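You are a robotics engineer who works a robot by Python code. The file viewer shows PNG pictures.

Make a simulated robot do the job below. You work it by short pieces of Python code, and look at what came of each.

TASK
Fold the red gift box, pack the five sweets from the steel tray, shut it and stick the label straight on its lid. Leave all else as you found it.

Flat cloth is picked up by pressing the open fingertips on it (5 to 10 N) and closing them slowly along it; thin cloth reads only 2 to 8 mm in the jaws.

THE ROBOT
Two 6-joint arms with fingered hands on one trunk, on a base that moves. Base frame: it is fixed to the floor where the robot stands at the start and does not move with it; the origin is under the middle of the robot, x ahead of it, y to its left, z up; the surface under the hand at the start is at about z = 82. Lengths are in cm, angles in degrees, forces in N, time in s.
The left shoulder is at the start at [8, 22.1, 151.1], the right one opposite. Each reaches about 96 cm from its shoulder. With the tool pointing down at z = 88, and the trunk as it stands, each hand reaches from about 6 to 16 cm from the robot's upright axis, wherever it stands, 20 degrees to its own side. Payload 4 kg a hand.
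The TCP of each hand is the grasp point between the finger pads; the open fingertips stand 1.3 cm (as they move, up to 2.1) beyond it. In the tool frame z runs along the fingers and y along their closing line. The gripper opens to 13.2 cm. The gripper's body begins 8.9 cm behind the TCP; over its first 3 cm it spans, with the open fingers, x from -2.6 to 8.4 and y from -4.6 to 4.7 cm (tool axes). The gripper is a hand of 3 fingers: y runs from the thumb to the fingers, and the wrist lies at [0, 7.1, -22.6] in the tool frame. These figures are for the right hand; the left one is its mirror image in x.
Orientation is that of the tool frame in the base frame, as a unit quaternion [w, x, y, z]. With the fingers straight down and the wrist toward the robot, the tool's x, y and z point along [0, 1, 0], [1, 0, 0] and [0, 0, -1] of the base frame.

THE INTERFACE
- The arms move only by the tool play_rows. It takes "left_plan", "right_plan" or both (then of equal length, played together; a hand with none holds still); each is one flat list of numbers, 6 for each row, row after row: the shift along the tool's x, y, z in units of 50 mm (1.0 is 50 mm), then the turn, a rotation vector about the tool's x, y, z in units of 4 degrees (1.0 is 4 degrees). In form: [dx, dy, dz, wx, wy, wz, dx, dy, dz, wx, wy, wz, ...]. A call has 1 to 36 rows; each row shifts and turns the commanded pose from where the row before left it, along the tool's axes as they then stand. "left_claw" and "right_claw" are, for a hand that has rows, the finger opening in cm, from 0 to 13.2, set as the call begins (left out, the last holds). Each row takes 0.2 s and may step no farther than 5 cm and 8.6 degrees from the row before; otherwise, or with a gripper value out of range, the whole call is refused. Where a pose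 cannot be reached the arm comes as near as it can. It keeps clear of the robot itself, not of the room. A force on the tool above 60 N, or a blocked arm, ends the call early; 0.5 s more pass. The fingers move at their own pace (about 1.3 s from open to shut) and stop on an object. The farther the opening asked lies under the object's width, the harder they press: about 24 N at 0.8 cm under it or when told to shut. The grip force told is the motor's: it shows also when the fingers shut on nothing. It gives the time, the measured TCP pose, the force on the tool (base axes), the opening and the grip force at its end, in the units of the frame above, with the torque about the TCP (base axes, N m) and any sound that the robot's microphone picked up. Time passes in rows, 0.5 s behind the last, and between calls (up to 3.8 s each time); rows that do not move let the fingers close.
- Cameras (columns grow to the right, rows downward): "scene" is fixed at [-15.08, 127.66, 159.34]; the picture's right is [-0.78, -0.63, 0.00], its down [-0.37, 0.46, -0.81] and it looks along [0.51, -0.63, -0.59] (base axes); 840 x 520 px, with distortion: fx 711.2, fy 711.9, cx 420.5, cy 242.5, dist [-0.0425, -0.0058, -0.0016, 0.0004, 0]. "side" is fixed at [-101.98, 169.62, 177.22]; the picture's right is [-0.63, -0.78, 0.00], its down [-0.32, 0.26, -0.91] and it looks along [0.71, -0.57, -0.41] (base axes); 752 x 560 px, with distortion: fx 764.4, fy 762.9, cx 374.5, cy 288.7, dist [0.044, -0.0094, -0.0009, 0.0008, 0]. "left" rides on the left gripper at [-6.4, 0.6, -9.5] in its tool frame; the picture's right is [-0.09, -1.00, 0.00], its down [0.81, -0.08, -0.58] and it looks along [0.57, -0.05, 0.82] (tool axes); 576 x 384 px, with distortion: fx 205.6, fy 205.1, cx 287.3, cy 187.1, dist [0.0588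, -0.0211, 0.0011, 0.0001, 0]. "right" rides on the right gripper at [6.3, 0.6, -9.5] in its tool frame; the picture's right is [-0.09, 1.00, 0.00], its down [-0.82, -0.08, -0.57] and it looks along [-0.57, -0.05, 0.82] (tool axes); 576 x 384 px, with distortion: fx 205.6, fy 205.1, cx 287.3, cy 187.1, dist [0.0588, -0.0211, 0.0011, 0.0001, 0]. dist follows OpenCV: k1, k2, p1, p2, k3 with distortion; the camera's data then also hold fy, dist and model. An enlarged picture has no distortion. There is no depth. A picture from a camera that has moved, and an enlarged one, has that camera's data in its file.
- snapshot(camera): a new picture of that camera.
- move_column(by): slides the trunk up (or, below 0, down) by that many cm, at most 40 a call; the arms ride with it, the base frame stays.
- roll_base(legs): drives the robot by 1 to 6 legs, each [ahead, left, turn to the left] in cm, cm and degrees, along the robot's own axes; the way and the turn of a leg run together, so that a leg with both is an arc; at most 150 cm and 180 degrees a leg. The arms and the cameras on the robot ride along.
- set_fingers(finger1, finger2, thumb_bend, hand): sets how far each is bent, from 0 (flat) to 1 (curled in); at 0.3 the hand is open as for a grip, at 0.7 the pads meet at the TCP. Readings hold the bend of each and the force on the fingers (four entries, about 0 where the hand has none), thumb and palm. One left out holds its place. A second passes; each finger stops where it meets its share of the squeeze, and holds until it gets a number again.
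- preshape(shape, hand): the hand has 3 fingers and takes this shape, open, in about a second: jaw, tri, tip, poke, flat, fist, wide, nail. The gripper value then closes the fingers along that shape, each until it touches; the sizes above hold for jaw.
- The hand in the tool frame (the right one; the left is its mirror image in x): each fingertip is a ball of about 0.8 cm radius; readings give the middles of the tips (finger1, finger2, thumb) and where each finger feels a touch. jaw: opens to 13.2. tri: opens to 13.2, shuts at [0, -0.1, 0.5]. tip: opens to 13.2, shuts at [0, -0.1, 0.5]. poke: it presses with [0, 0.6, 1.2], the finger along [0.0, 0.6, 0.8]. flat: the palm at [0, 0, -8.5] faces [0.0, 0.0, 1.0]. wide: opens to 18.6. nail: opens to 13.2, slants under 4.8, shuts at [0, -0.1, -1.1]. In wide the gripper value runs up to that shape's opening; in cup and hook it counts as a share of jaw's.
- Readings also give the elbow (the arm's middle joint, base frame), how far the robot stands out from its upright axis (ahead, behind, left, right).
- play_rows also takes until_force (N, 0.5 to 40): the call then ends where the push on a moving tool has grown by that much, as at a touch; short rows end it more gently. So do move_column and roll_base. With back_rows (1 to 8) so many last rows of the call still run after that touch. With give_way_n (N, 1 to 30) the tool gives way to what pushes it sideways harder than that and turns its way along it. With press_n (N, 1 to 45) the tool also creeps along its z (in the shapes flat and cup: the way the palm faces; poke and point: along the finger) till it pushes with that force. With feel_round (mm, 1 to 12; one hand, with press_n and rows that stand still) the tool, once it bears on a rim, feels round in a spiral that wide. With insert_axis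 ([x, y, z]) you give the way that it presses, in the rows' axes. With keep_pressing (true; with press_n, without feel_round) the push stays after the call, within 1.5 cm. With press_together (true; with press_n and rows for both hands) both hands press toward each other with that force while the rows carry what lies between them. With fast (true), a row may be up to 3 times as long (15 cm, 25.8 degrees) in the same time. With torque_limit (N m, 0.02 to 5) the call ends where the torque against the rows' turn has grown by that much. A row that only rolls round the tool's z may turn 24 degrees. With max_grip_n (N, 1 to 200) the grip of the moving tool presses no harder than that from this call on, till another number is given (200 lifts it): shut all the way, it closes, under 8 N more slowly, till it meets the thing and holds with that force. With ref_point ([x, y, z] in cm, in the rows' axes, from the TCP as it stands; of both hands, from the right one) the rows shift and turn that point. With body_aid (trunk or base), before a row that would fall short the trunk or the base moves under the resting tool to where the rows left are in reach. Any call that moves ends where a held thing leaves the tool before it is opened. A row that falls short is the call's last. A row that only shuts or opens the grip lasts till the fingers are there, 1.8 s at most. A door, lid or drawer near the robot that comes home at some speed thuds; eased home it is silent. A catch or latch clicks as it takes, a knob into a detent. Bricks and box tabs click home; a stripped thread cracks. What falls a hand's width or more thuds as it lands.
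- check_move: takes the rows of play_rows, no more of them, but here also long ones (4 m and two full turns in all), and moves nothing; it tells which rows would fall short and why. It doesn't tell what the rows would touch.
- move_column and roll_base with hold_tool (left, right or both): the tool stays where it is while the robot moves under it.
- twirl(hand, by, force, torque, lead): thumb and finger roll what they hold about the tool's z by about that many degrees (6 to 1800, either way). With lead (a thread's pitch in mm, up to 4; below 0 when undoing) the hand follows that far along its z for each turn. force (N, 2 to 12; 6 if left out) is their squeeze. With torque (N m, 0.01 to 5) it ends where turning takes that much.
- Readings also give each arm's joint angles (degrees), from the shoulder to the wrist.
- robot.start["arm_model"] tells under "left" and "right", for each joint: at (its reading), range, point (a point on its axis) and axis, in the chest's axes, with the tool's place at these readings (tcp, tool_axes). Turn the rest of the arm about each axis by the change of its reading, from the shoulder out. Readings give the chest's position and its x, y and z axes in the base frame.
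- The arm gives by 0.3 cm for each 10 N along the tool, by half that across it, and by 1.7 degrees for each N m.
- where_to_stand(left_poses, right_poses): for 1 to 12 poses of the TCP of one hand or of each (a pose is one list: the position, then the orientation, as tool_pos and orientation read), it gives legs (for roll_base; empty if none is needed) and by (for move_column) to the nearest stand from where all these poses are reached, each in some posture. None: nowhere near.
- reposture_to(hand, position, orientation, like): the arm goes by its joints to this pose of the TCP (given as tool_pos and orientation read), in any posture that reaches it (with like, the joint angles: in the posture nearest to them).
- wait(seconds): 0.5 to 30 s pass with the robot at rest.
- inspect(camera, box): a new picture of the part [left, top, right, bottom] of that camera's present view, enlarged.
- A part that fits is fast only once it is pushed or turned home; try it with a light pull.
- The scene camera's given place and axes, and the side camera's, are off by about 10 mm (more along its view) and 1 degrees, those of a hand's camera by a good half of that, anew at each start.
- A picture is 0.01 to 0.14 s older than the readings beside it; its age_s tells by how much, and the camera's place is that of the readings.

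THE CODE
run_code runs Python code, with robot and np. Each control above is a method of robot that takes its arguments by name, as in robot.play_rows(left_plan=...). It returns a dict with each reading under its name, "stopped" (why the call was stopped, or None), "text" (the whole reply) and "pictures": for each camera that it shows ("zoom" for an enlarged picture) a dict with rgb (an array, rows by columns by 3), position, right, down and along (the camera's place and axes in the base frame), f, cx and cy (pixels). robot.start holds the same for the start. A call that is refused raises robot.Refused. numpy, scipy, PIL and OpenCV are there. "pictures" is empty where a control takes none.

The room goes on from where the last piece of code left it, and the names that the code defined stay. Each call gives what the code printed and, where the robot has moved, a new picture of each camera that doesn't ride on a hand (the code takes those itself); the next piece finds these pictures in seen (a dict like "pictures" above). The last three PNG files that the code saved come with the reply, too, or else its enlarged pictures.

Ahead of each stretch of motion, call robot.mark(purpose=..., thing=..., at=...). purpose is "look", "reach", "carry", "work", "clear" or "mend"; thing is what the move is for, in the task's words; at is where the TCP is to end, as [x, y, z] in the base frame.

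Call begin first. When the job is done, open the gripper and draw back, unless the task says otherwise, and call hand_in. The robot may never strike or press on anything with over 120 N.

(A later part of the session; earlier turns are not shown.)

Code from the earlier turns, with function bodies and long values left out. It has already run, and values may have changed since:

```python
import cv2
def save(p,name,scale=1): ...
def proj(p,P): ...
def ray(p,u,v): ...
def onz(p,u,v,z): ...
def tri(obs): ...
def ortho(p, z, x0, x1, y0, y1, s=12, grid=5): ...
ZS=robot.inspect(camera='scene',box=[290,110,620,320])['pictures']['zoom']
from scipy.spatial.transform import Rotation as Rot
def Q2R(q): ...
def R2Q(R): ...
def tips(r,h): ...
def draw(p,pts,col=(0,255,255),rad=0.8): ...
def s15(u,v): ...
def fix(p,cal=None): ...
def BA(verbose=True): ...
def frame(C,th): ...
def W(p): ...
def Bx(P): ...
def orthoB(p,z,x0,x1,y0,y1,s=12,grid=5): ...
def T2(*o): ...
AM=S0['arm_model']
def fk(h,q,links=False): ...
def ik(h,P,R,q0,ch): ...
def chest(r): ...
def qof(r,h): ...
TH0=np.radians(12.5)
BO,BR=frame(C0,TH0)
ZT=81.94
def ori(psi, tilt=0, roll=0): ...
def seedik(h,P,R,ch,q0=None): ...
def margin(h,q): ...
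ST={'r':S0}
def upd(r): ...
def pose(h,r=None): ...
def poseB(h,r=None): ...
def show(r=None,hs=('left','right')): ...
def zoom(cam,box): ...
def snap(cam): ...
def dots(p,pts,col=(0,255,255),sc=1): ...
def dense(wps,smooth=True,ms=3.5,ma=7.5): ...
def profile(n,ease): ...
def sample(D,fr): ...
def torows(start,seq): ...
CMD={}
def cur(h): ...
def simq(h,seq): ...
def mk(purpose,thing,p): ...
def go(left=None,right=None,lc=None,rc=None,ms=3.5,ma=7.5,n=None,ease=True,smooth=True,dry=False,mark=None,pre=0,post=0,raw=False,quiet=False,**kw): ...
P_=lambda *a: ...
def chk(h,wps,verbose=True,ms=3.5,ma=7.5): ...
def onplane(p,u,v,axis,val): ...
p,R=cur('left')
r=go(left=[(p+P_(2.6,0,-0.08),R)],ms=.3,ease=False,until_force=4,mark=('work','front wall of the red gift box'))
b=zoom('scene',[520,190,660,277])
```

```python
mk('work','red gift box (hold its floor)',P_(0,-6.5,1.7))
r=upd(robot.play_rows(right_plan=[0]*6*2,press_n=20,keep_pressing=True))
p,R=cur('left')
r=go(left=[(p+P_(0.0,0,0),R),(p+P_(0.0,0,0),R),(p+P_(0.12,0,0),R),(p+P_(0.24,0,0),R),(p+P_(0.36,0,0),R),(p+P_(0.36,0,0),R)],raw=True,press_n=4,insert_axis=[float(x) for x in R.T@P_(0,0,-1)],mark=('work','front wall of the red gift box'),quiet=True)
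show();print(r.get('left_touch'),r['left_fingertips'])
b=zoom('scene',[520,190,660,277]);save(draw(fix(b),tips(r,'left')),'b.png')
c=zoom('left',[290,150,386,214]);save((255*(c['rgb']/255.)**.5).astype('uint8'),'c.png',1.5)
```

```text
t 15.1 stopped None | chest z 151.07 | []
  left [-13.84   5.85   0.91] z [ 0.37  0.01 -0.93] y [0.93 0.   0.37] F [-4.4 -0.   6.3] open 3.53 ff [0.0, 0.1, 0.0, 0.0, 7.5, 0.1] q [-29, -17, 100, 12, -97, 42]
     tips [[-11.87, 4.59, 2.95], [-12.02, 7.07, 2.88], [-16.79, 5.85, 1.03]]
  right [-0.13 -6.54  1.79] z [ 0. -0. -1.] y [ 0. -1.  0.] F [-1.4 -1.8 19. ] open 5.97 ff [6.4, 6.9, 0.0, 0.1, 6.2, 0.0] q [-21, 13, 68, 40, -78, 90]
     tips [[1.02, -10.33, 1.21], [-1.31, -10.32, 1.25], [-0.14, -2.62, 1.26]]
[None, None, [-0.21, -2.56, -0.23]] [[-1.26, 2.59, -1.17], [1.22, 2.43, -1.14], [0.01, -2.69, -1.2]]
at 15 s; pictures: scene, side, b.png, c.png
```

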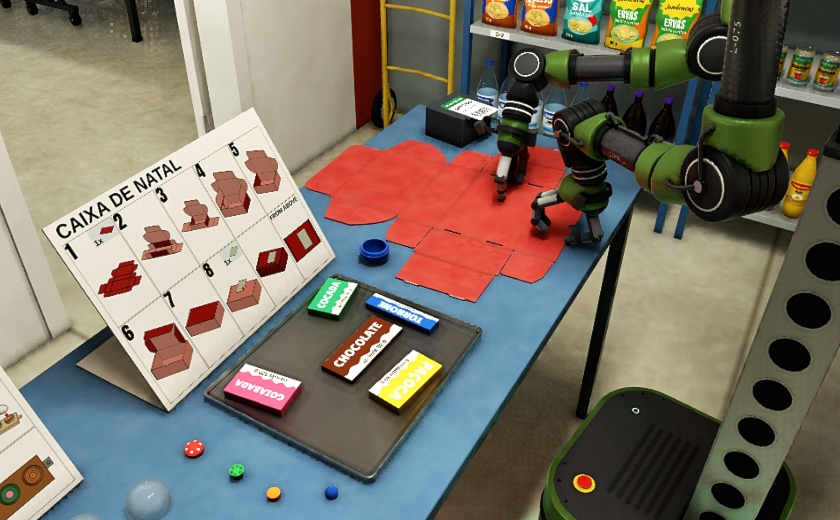

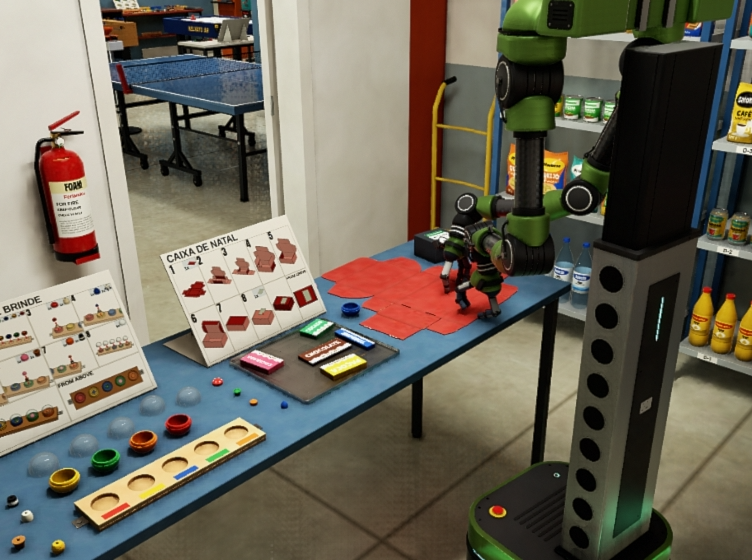

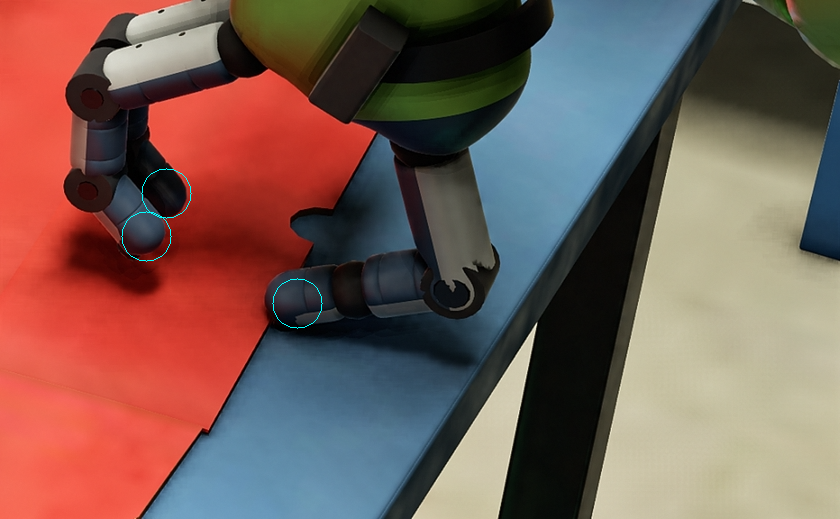

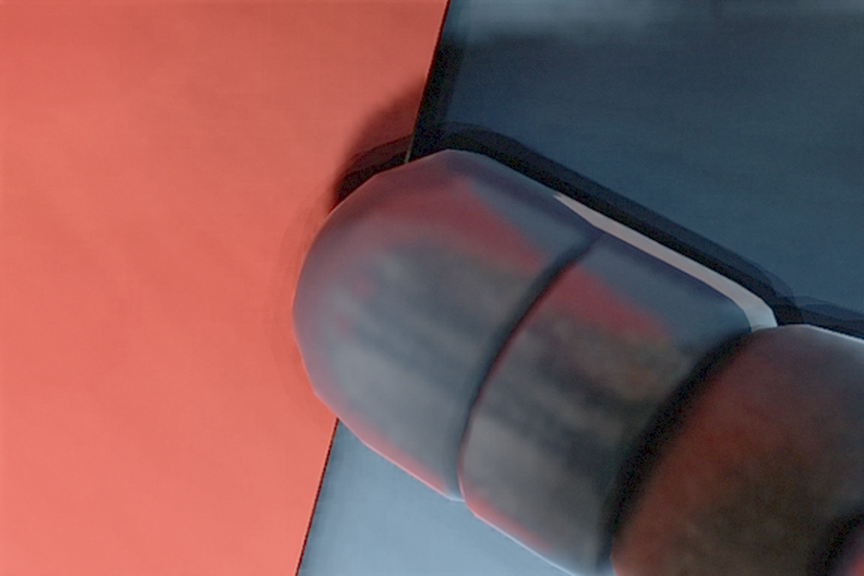

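```python
p,R=cur('left')
seq=[(p+P_(du,0,dz),R) for du,dz in[(0.02,.15),(.05,.35),(.08,.6),(.14,.9),(.2,1.2),(.27,1.5)]]
r=go(left=seq,raw=True,mark=('work','front wall of the red gift box'),quiet=True);CMD.pop('left',None)
show();print(r.get('left_touch'),r['left_fingertips'])
b=zoom('scene',[520,190,660,277]);save(draw(fix(b),tips(r,'left')),'b.png')
c=zoom('left',[250,100,460,240]);save((255*(c['rgb']/255.)**.5).astype('uint8'),'c.png',1.5)
```

```text
t 17.8 stopped None | chest z 151.13 | []
  left [-13.25   5.91   2.12] z [ 0.38  0.   -0.93] y [0.93 0.   0.38] F [ 1. -0.  0.] open 3.5 ff [0.0, 0.0, 0.0, 0.0, 0.0, 0.0] q [-28, -17, 103, 12, -99, 42]
     tips [[-11.29, 4.66, 4.18], [-11.43, 7.14, 4.1], [-16.02, 5.9, 2.27]]
  right [-0.11 -6.52  1.74] z [ 0. -0. -1.] y [-0. -1.  0.] F [-2.7 -2.3 19.9] open 6.03 ff [6.8, 3.9, 0.0, 0.1, 8.6, 0.1] q [-21, 13, 68, 40, -78, 90]
     tips [[1.04, -10.32, 1.16], [-1.29, -10.3, 1.2], [-0.08, -2.63, 1.26]]
None [[-1.26, 2.59, -1.17], [1.22, 2.43, -1.14], [-0.01, -2.51, -1.19]]
at 18 s; pictures: scene, side, b.png, c.png
```

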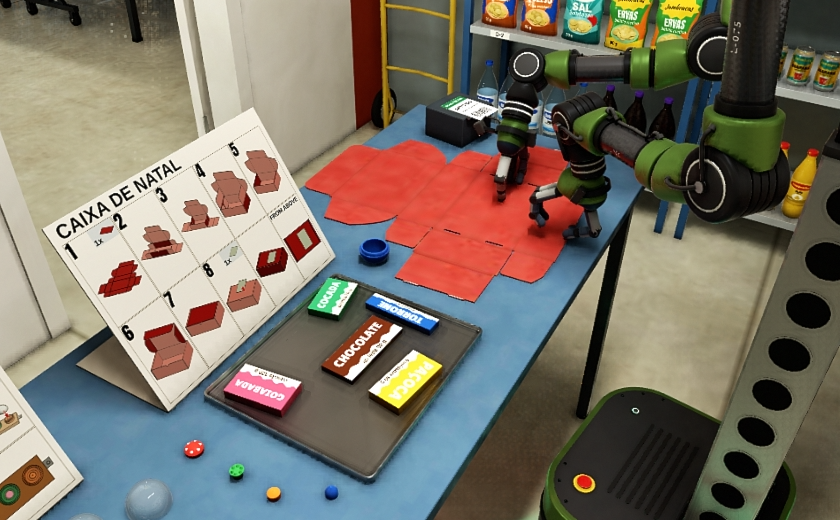

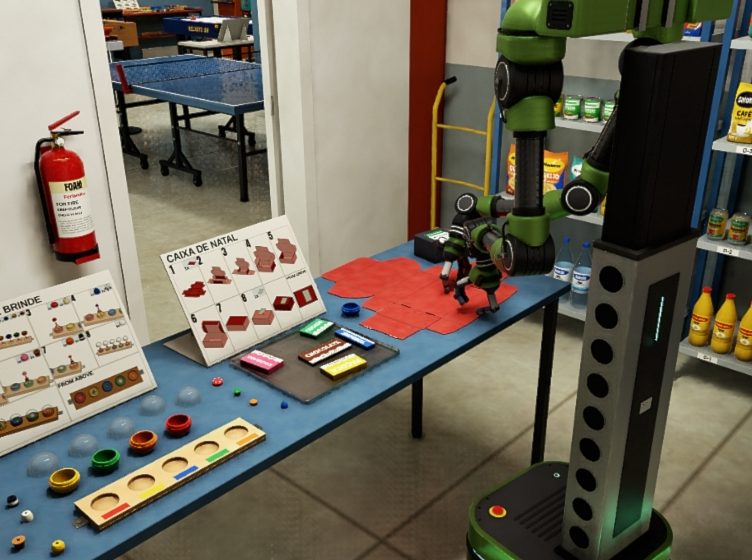

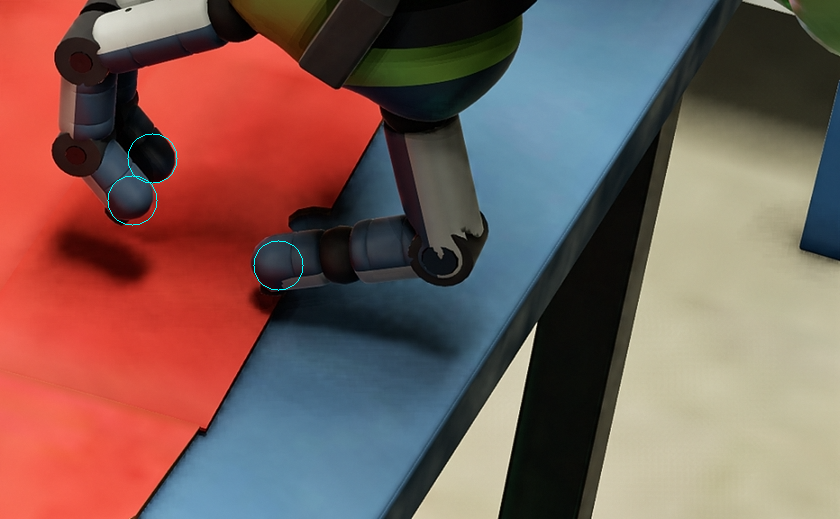

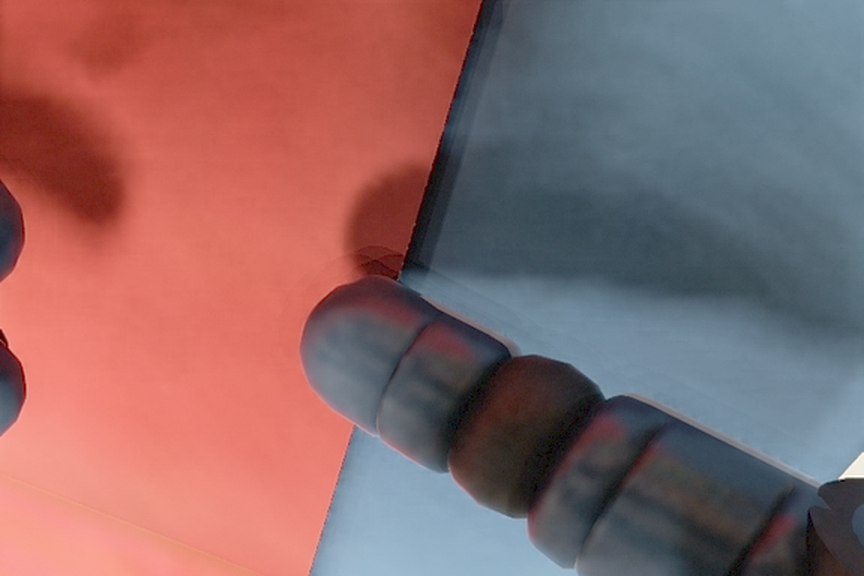

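```python
TH=P_(0,-2.55,-1.2)
def at(tip,R,off=None): return (np.array(tip,float)-R@(TH if off is None else off),R)
for px in[(204,429),(333,209),(380,122)]: print(onplane(b,*px,2,.25).round(2))
R=ori(0,35)
wp=[at((-17.2,4.8,2.0),ori(0,28)),at((-17.5,3.4,1.15),R)]
s=go(left=wp+[at((-16.2,3.4,.9),R),at((-15,3.4,4.5),R)],dry=True)
```

```text
[-15.87  12.53   0.25]
[-16.15  -1.04   0.25]
[-16.16  -6.94   0.25]
left 5 rows qmin [-40. -20. 101.   4. -95.  45.   0.] qmax [-32. -19. 107.  10. -86.  53.   0.] maxstep 8.0
every row is in reach
left fingertips at the last pose, as now bent (base frame): [[36.4, 21.7, 89.3], [35.9, 24.0, 89.3], [32.0, 21.9, 86.4]]
at 18 s; pictures: scene, side
```

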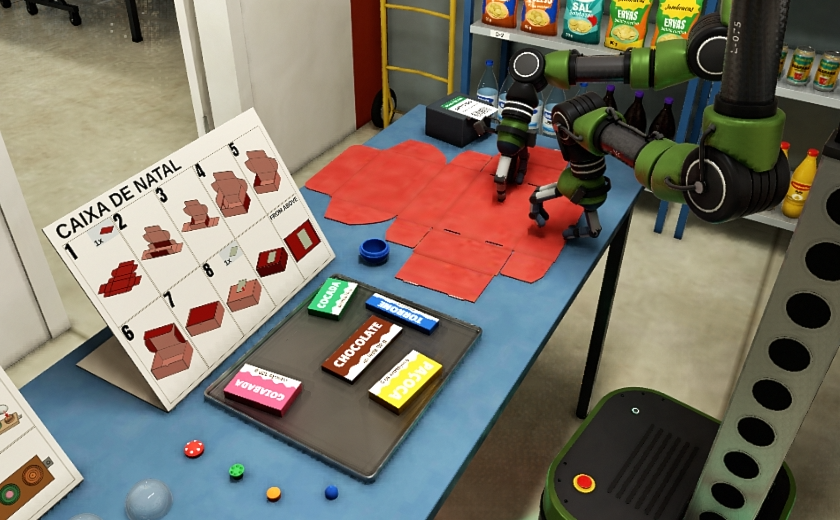

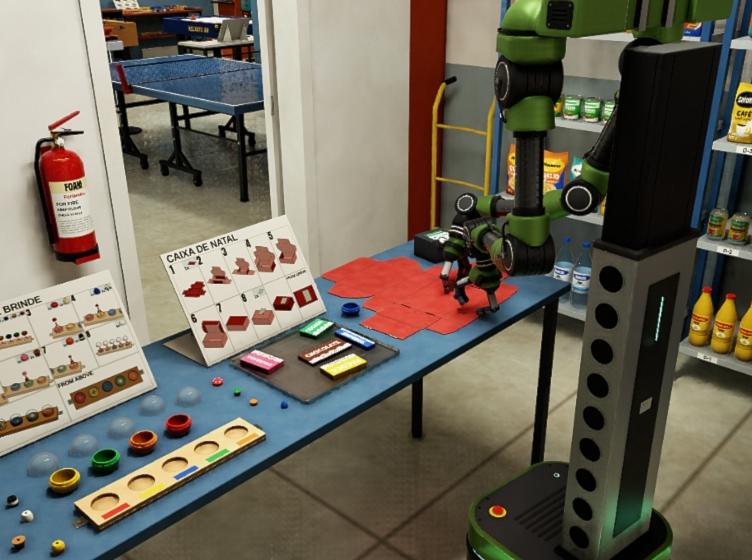

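```python
def touch(h,r=None):
    r=r or ST['r'];t=r.get(h+'_touch');p,R=poseB(h,r)
    if not t:return None
    return [None if x is None else ((p+R@np.array(x)).round(2).tolist(),(R@(np.array(x)-np.array(c))).round(2).tolist()) for x,c in zip(t,r[h+'_fingertips'])]
def gam(c,g=.55): return (255*(c['rgb']/255.)**g).astype('uint8')
r=go(left=wp,ms=1.2,ma=5,mark=('mend','front wall of the red gift box'))
p,R=cur('left');DOWN=lambda R:[float(x) for x in R.T@P_(0,0,-1)]
r=go(left=[(p,R)]*4,raw=True,press_n=3,insert_axis=DOWN(R));print(touch('left'),r['left_fingertips'])
```

```text
t 19.0 stopped None | chest z 151.13 | []
  left [-14.78   3.3    1.62] z [ 0.57 -0.   -0.82] y [ 0.82 -0.    0.57] F [ 0.2  0.2 -0.2] open 3.5 ff [0.0, 0.0, 0.0, 0.0, 0.0, 0.1] q [-43, -20, 103, 4, -85, 55]
     tips [[-13.32, 2.04, 4.06], [-13.42, 4.52, 3.94], [-17.52, 3.31, 1.17]]
t 20.5 stopped None | chest z 151.13 | []
  left [-14.9    3.31   1.48] z [ 0.57  0.   -0.82] y [ 0.82 -0.    0.57] F [-1.2  1.4  2. ] open 3.45 ff [0.1, 0.0, 0.0, 0.1, 2.2, 0.1] q [-44, -20, 102, 4, -84, 56]
     tips [[-13.45, 2.04, 3.92], [-13.56, 4.52, 3.81], [-17.64, 3.31, 1.02]]
[None, None, ([-17.76, 3.34, 0.04], [-0.12, 0.03, -0.98])] [[-1.26, 2.59, -1.17], [1.22, 2.43, -1.14], [-0.01, -2.51, -1.19]]
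at 20 s; pictures: scene, side
```

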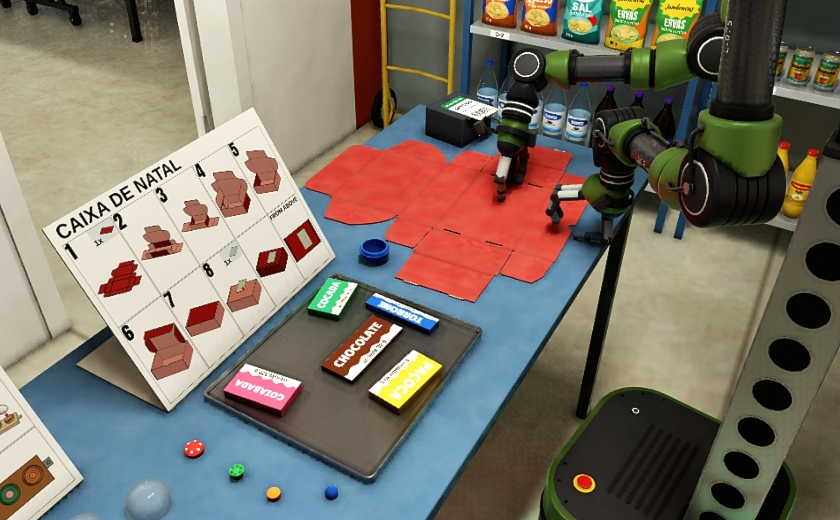

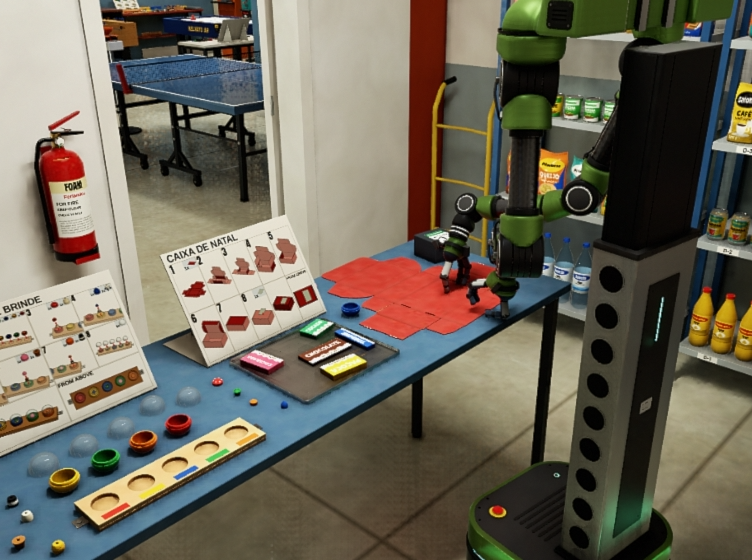

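```python
p,R=cur('left')
r=go(left=[(p+P_(0.2*i,0,0),R) for i in range(1,8)]+[(p+P_(1.4,0,0),R)],raw=True,press_n=2,insert_axis=DOWN(R),mark=('work','front wall of the red gift box'));print(touch('left'),r['left_fingertips'])
show(hs=['right'])
b=zoom('scene',[520,190,660,277]);save(gam(b,.7),'b.png',1.4)
a=zoom('side',[440,270,565,363]);save(gam(a,.7),'a.png',1.4)
c=zoom('left',[290,150,386,214]);save(gam(c),'c.png',1.5)
```

```text
t 22.8 stopped None | chest z 151.16 | []
  left [-13.79   3.25   1.65] z [ 0.57 -0.   -0.82] y [ 0.82 -0.01  0.57] F [-7.3 -0.4  3.5] open 3.58 ff [0.1, 0.1, 0.0, 0.0, 8.8, 0.1] q [-41, -19, 102, 4, -86, 53]
     tips [[-12.32, 1.98, 4.08], [-12.42, 4.46, 3.97], [-16.67, 3.3, 0.93]]
[None, None, ([-16.27, 3.17, 0.26], [0.41, -0.13, -0.67])] [[-1.26, 2.59, -1.17], [1.22, 2.43, -1.14], [0.04, -2.79, -1.04]]
t 22.8 stopped None | chest z 151.16 | []
  right [-0.09 -6.5   1.74] z [ 0.   -0.01 -1.  ] y [-0.   -1.    0.01] F [-0.8 -2.4 20.5] open 6.0 ff [0.0, 12.8, 0.1, 0.1, 7.1, 0.1] q [-21, 13, 68, 40, -78, 90]
     tips [[1.07, -10.28, 1.25], [-1.28, -10.28, 1.22], [-0.06, -2.6, 1.25]]
at 23 s; pictures: scene, side, b.png, a.png, c.png
```

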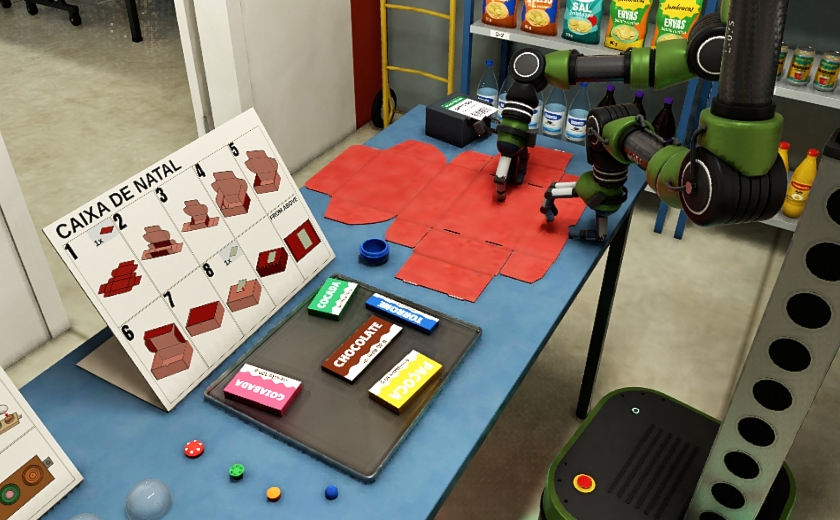

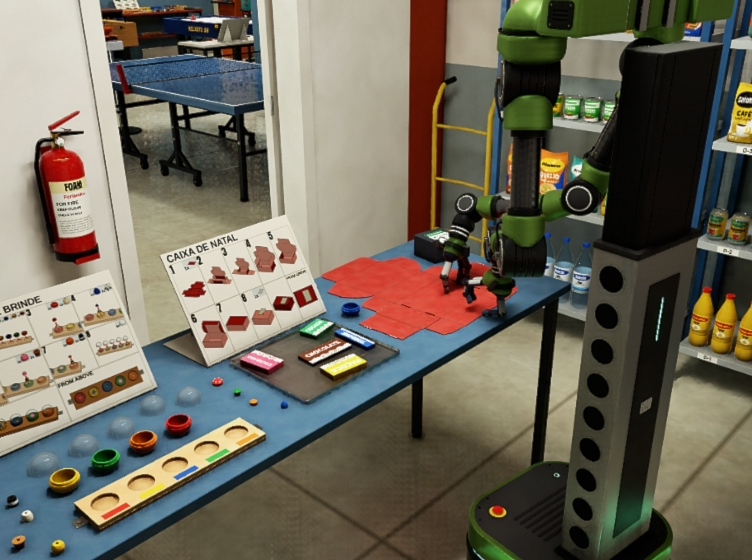

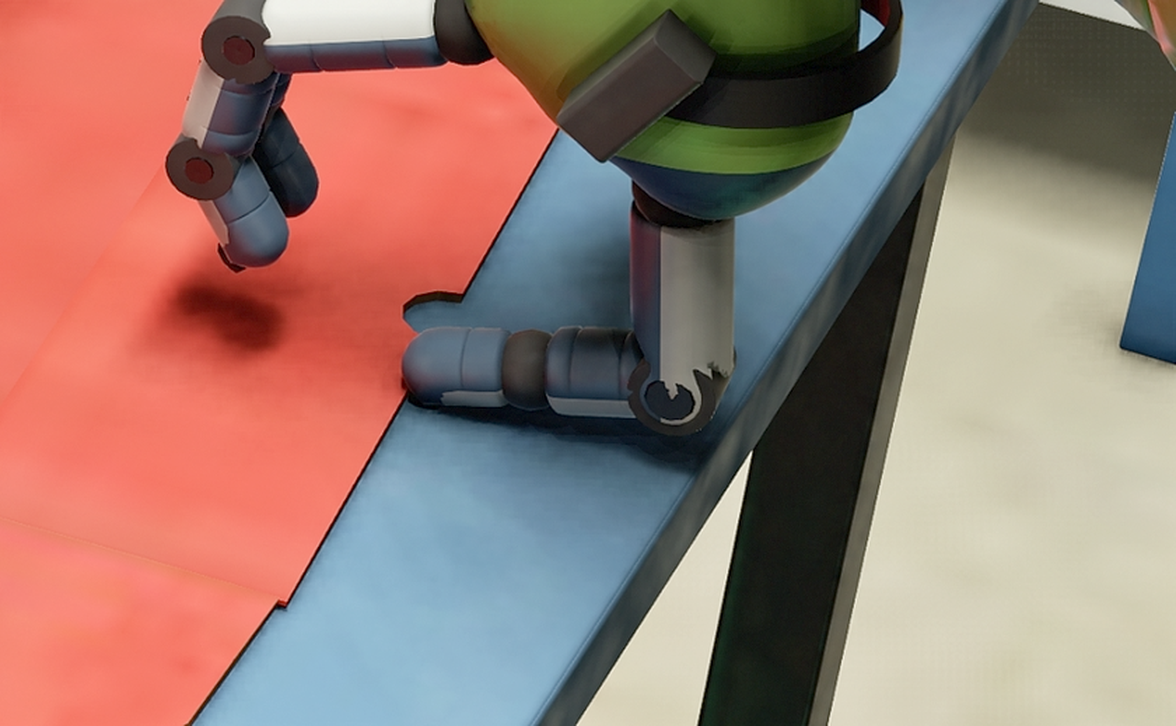

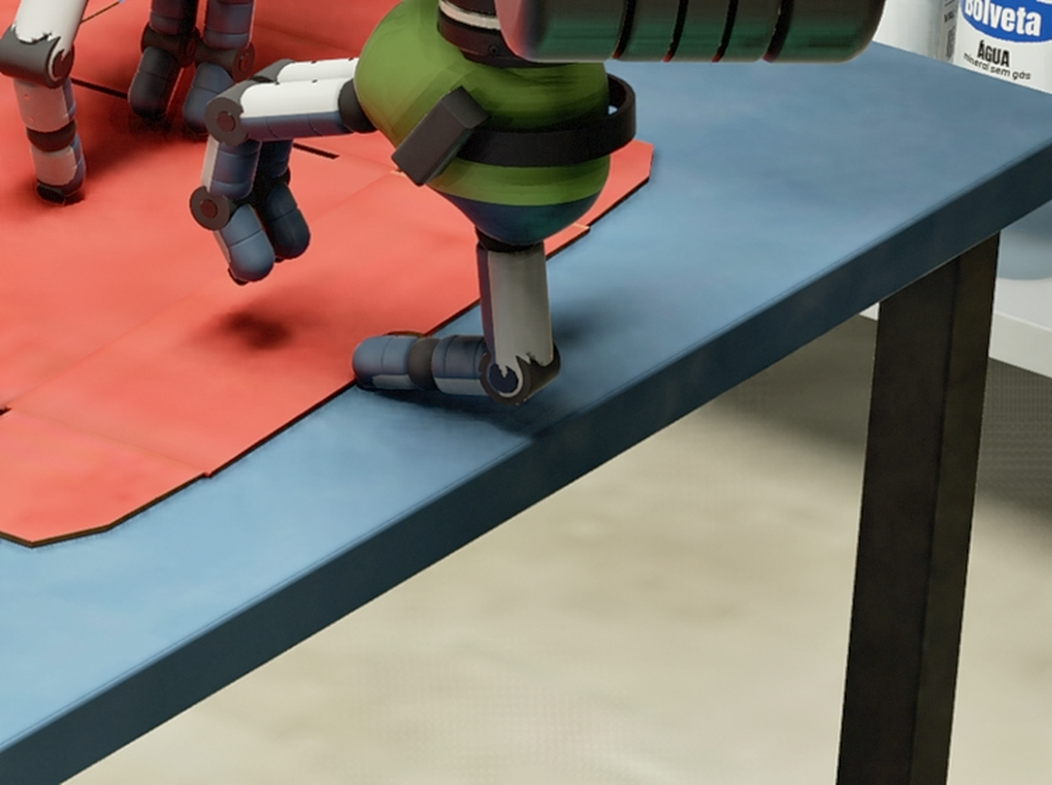

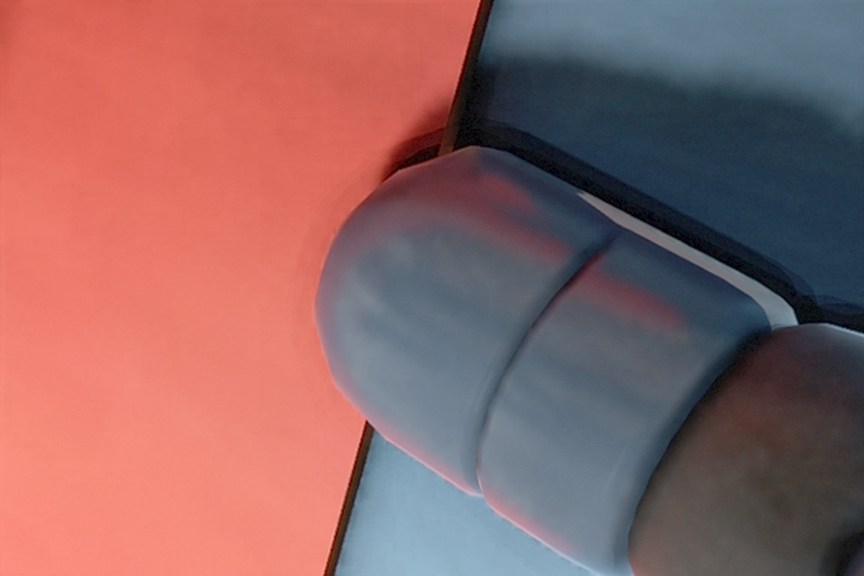

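```python
p,R=cur('left')
seq=[(p+P_(du,0,dz),R) for du,dz in[(0.02,.1),(.04,.2),(.06,.35),(.08,.5),(.12,.7),(.16,.9),(.2,1.1)]]
r=go(left=seq,raw=True,mark=('work','front wall of the red gift box'));CMD.pop('left',None);print(touch('left'),r['left_fingertips'])
b=zoom('scene',[520,190,660,277]);save(gam(b,.7),'b.png',1.4)
```

```text
t 24.6 stopped None | chest z 150.97 | []
  left [-13.59   3.58   2.35] z [ 0.56  0.   -0.83] y [ 0.83 -0.01  0.56] F [-5.9  2.8 -1.2] open 3.55 ff [0.0, 0.1, 0.1, 0.1, 6.4, 0.1] q [-41, -20, 103, 4, -87, 53]
     tips [[-12.12, 2.3, 4.77], [-12.22, 4.78, 4.67], [-16.54, 3.6, 1.75]]
[None, None, ([-15.99, 3.11, 0.85], [0.55, -0.5, -0.9])] [[-1.26, 2.59, -1.17], [1.22, 2.43, -1.14], [0.0, -2.77, -1.17]]
at 25 s; pictures: scene, side, b.png
```

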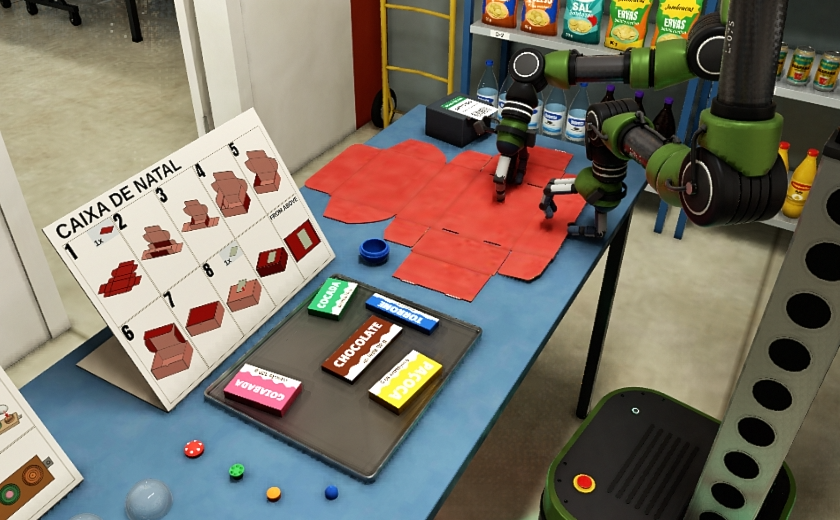

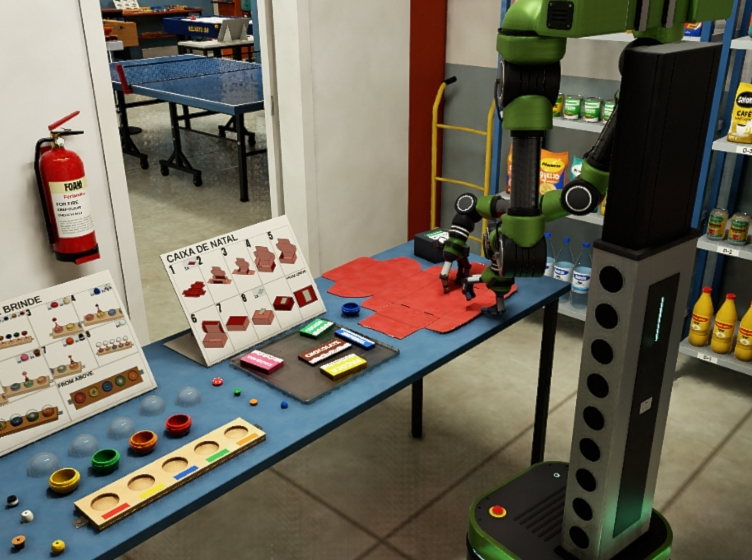

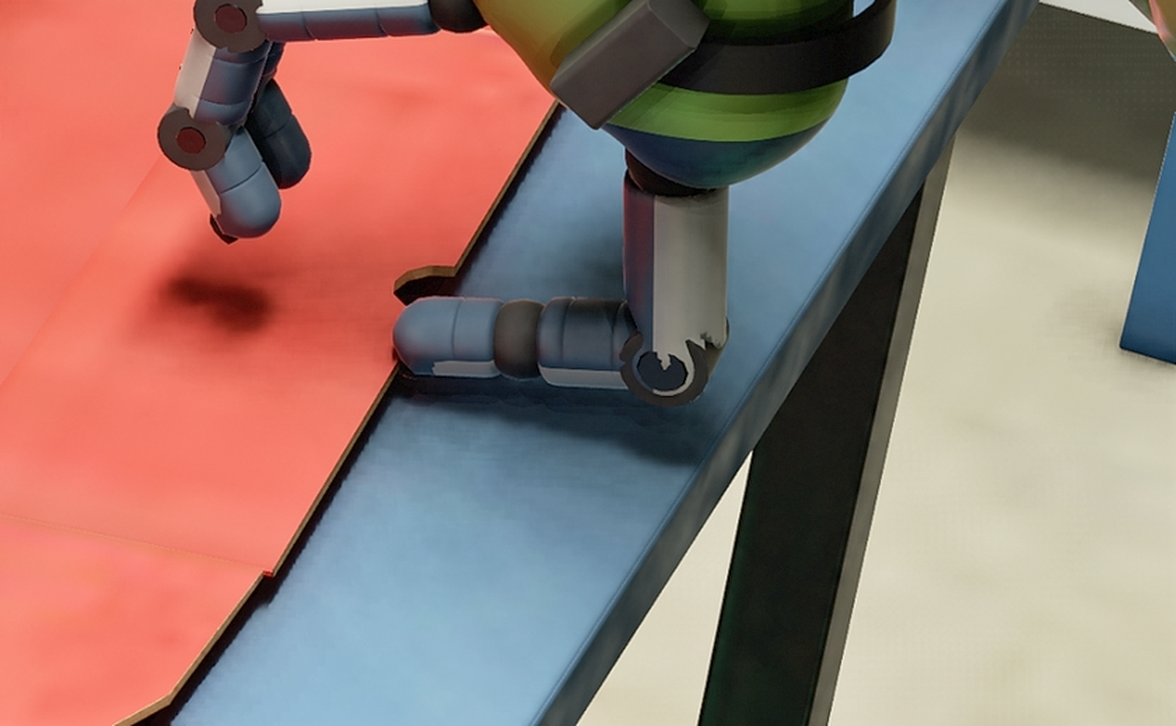

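```python
def slots(p,show_=None):
    s=25;im=orthoB(p,ZT+.25,-14,14,-18,18,s,grid=0)
    dark=(im[...,0]<110).astype('uint8');n,lab,st,cen=cv2.connectedComponentsWithStats(dark)
    out=[]
    for i in range(1,n):
        w,h,a=st[i,2]/s,st[i,3]/s,st[i,4]/s/s
        if 2.9<h<3.8 and w<1.2 and a>.8: out.append((14-(cen[i,1]+.5)/s,18-(cen[i,0]+.5)/s))
    if show_: save(orthoB(p,ZT+.25,-20,20,-32,32,16),show_)
    return np.array(out)
def orthoB(p,z,x0,x1,y0,y1,s=12,grid=5):
    q=dict(fix(p));q['position']=Bx(q['position'])+[0,0,ZT]
    for k in('right','down','along'): q[k]=q[k]@BR
    return ortho(q,z,x0,x1,y0,y1,s,grid)
print(slots(ZS).round(2))
w=zoom('scene',[420,140,600,290]);print(slots(w,'a.png').round(2))
```

```text
[[  4.35  11.92]
 [  4.29 -11.98]
 [ -4.27  11.92]
 [ -4.35 -12.  ]]
[[  5.02  11.86]
 [ -3.63  12.04]
 [ -4.15 -11.87]]
at 25 s; pictures: a.png
```

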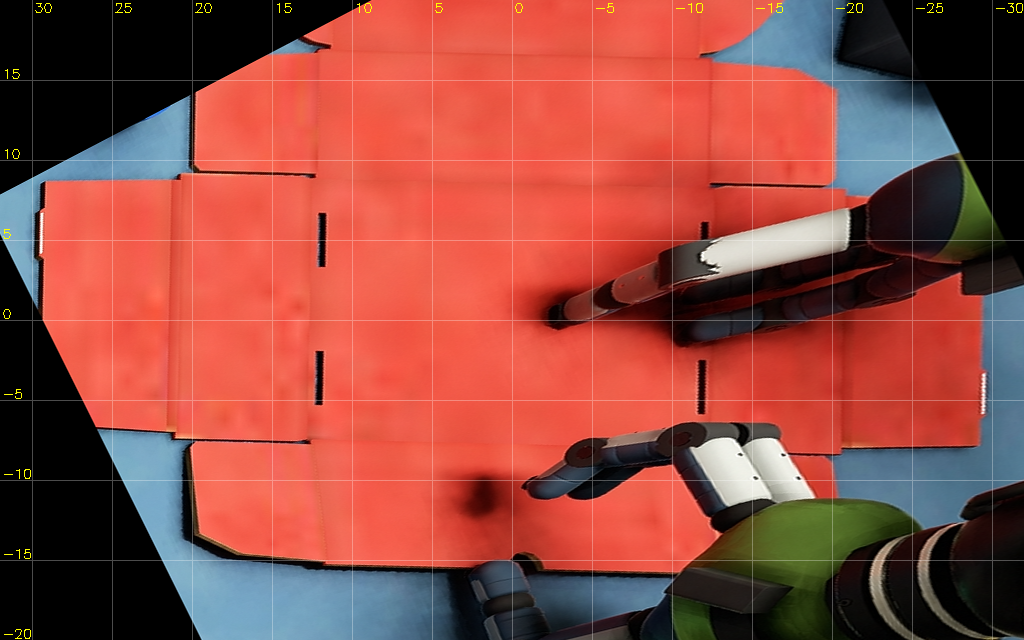

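```python
def reframe(du,dv,dyaw):
    global BO,BR,TH0
    old={h:(W(p),BR@R) for h,(p,R) in CMD.items()}
    BO=W([du,dv,0]);TH0=TH0+np.radians(dyaw);BR=Rot.from_euler('z',TH0).as_matrix()
    for h,(p,R) in old.items(): CMD[h]=(Bx(p),BR.T@R)
reframe(.43,.03,-1.1)
p,R=cur('left');tip=Bx(tips(ST['r'],'left'))[2]
N=tip+P_(.8,0,-.8);Noff=R.T@(N-p);print(N,Noff)
th0=np.degrees(np.arctan2(N[2]-.125,-8.15-N[0]));rho=7.55;print(th0)
arc=lambda t,r:P_(-r*np.cos(np.radians(t)),0,r*np.sin(np.radians(t)))
seq=[]
for t in [8,12,17,23,29,35,41,47,53,59,64,68,70]:
    Rt=Rot.from_euler('y',(t-th0)*.18,degrees=True).as_matrix()@R
    seq.append(at(N+arc(t,rho)-arc(th0,rho),Rt,Noff))
print(seq[-1][0],seq[-1][1][:,2])
go(left=seq,raw=True,dry=True)
r=go(left=seq,raw=True,post=2,mark=('work','front wall of the red gift box'));CMD.pop('left',None);print(touch('left'),r['left_fingertips'],np.array(r['left_mean force'])@BR)
b=zoom('scene',[470,150,640,290]);save(gam(b,.8),'b.png',1.4)
```

```text
[-16.23199956   3.24664189   0.95241387] [-0.01649801 -2.56114573 -0.05819619]
5.845425856699942
[-8.92043032  3.28288139  8.217709  ] [ 0.38761246  0.01344649 -0.92172435]
left 13 rows qmin [ -40.  -19.  104.    5. -110.   41.    0.] qmax [-26. -10. 108.  11. -88.  52.   0.] maxstep 2.0
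every row is in reach
left fingertips at the last pose, as now bent (base frame): [[40.8, 22.6, 92.4], [40.3, 24.9, 92.5], [35.7, 22.7, 90.4]]
t 27.7 stopped None | chest z 151.07 | []
  left [-8.59  3.09  8.53] z [ 0.4   0.01 -0.92] y [0.92 0.01 0.4 ] F [-0.1  0.7 -0.4] open 3.44 ff [0.0, 0.1, 0.1, 0.1, 0.0, 0.0] q [-26, -10, 107, 11, -110, 41]
     tips [[-6.67, 1.84, 10.63], [-6.83, 4.32, 10.55], [-11.42, 3.07, 8.57]]
None [[-1.26, 2.59, -1.17], [1.22, 2.43, -1.14], [0.0, -2.58, -1.16]] [-0.01589274 -0.12941183 -0.03      ]
at 28 s; pictures: scene, side, b.png
```

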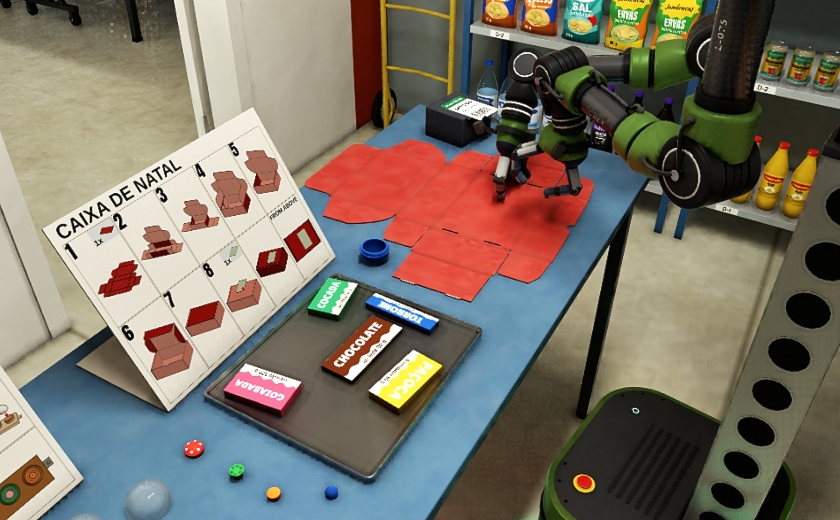

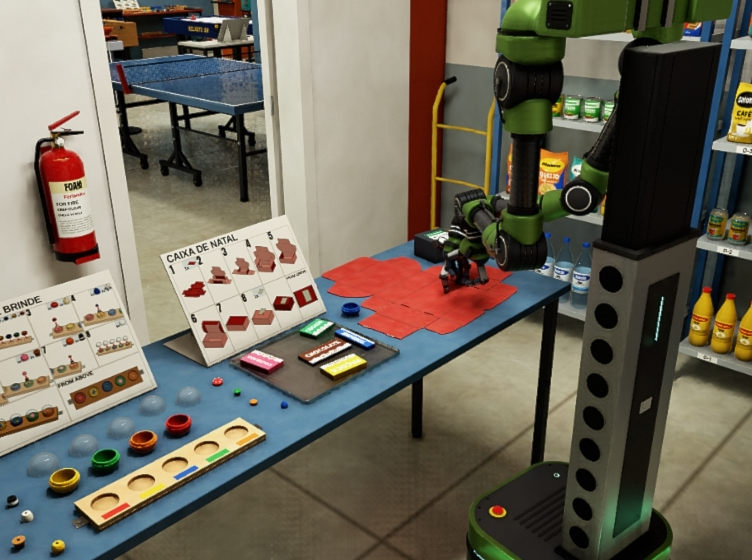

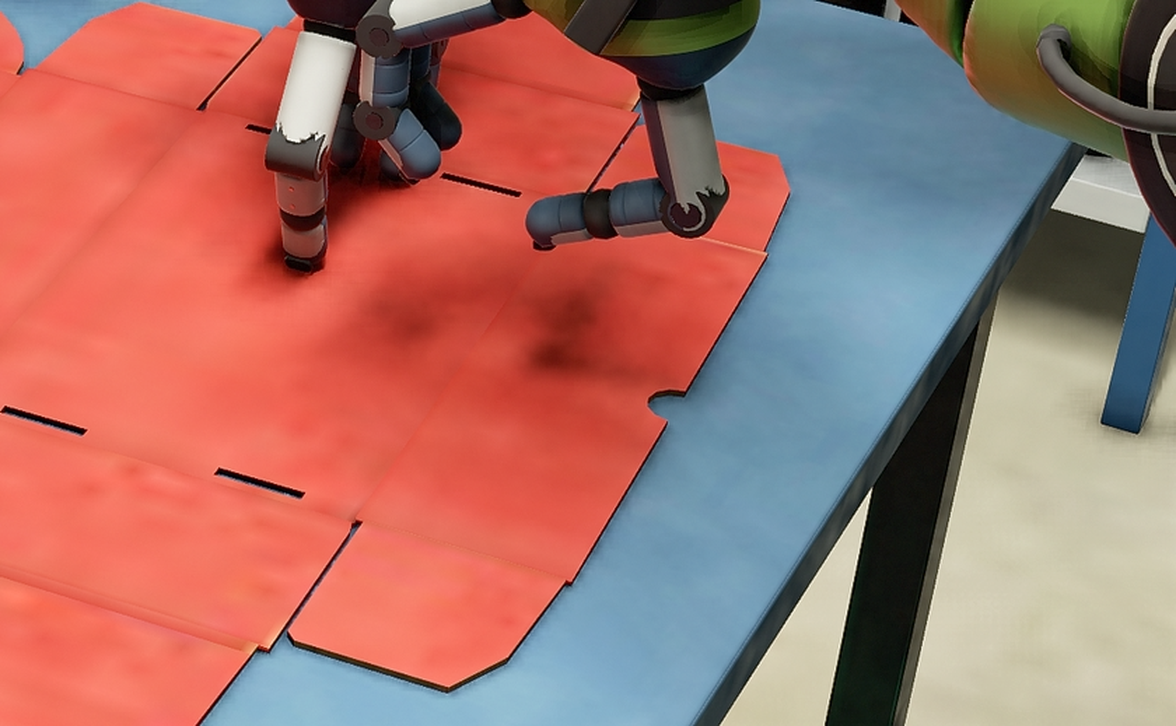

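```python
E1=zoom('scene',[400,140,680,420]);o=orthoB(E1,ZT,-30,-5,-38,45,14);save(o,'a.png')
E2=zoom('scene',[290,95,560,290]);save(orthoB(E2,ZT+.25,5,45,-35,35,16),'b.png')
print(slots(zoom('scene',[420,140,600,290])).round(2))
for h in('left','right'): print(h,Bx(chest(ST['r'])[0]+chest(ST['r'])[1]@np.array(AM[h]['point'][1])).round(1))
```

```text
[[  4.39  11.92]
 [ -4.28  11.93]
 [ -4.36 -11.98]]
left [-36.4  22.3  69.2]
right [-45.3 -20.9  69.1]
at 28 s; pictures: a.png, b.png
```

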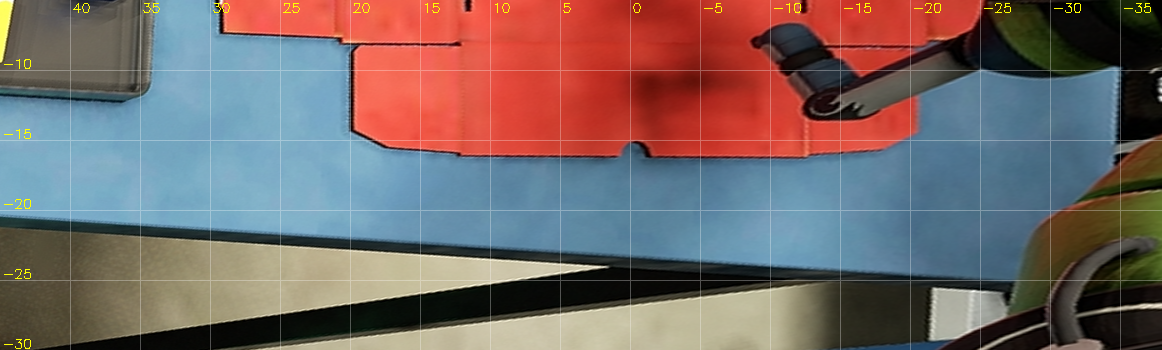

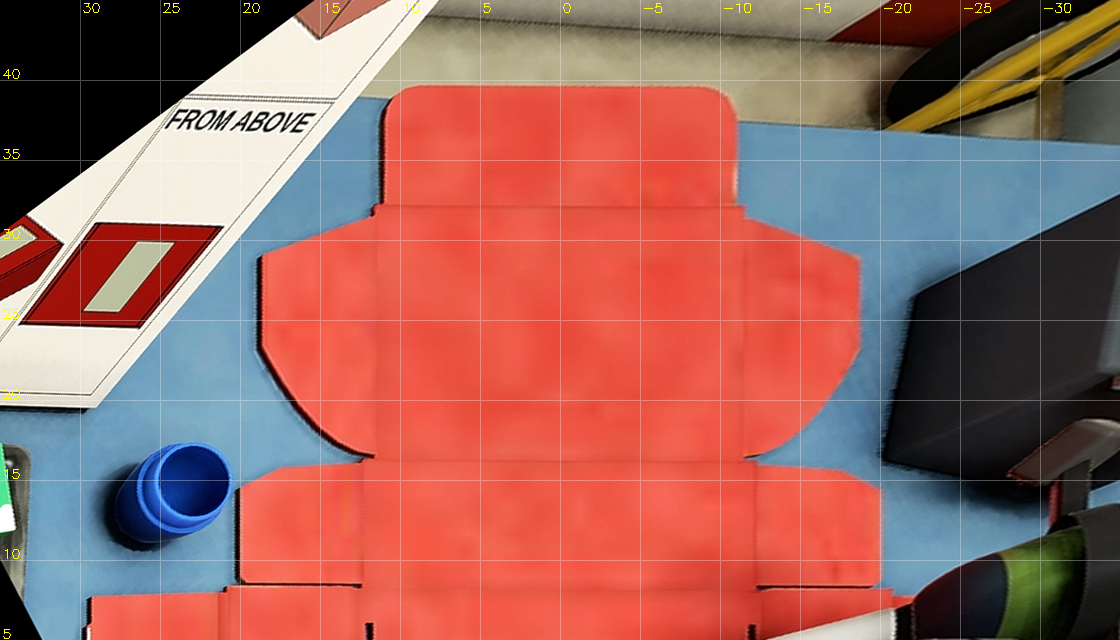

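```python
TABLE_EDGE=(W([-23.1,0,0]),TH0-np.radians(3.4))
dc=BR@P_(-17.8,2,0);th=np.radians(-3.4);Rz=Rot.from_euler('z',th).as_matrix()
rob=P_(*ST['r']['robot x, y, heading'][:2],0);d=dc-(Rz-np.eye(3))@(BO-rob)
leg=Rot.from_euler('z',-th/2).as_matrix()@d;print(d,leg)
robot.mark(purpose='work',thing='red gift box (slide the blank to the table edge)',at=[float(round(x,1)) for x in pose('right')[0]+dc])
r=upd(robot.roll_base(legs=[[float(round(leg[0],2)),float(round(leg[1],2)),-3.4]]));CMD.clear();show();print(r['robot x, y, heading'],r.get('right_still pressing with'))
reframe(-17.8,2,-3.4);show()
w=zoom('scene',[420,160,700,360]);print(slots(w,'a.png').round(2))
```

```text
[-18.19354167   1.3016021    0.        ] [-18.22414761   0.76129517   0.        ]
t 29.9 stopped None | chest z 151.18 | []
  left [-26.63   5.7    8.44] z [ 0.4  -0.02 -0.92] y [ 0.92 -0.05  0.4 ] F [-0.4  0.5 -0.3] open 3.44 ff [0.0, 0.1, 0.1, 0.0, 0.0, 0.1] q [-26, -10, 107, 11, -110, 41]
     tips [[-24.78, 4.33, 10.54], [-24.78, 6.82, 10.45], [-29.45, 5.85, 8.48]]
  right [-19.26  -4.48   1.88] z [ 0. -0. -1.] y [-0.04 -1.    0.  ] F [-5.1  2.7 19.9] open 5.9 ff [6.6, 6.7, 0.0, 0.0, 7.9, 0.1] q [-21, 12, 69, 41, -78, 90]
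     tips [[-18.26, -8.31, 1.37], [-20.57, -7.99, 1.38], [-19.06, -0.58, 1.41]]
[-18.44, 16.61, -3.7] None
t 29.9 stopped None | chest z 151.18 | []
  left [-9.03  3.17  8.44] z [ 0.4   0.01 -0.92] y [0.92 0.01 0.4 ] F [-0.4  0.5 -0.3] open 3.44 ff [0.0, 0.1, 0.1, 0.0, 0.0, 0.1] q [-26, -10, 107, 11, -110, 41]
     tips [[-7.11, 1.92, 10.54], [-7.26, 4.4, 10.45], [-11.86, 3.15, 8.48]]
  right [-1.07 -6.55  1.88] z [ 0. -0. -1.] y [ 0.01 -1.    0.  ] F [-5.2  2.3 19.9] open 5.9 ff [6.6, 6.7, 0.0, 0.0, 7.9, 0.1] q [-21, 12, 69, 41, -78, 90]
     tips [[0.15, -10.32, 1.37], [-2.17, -10.14, 1.38], [-1.11, -2.65, 1.41]]
[[ 10.33 -13.11]
 [  9.79  10.79]]
at 30 s; pictures: scene, side, a.png
```

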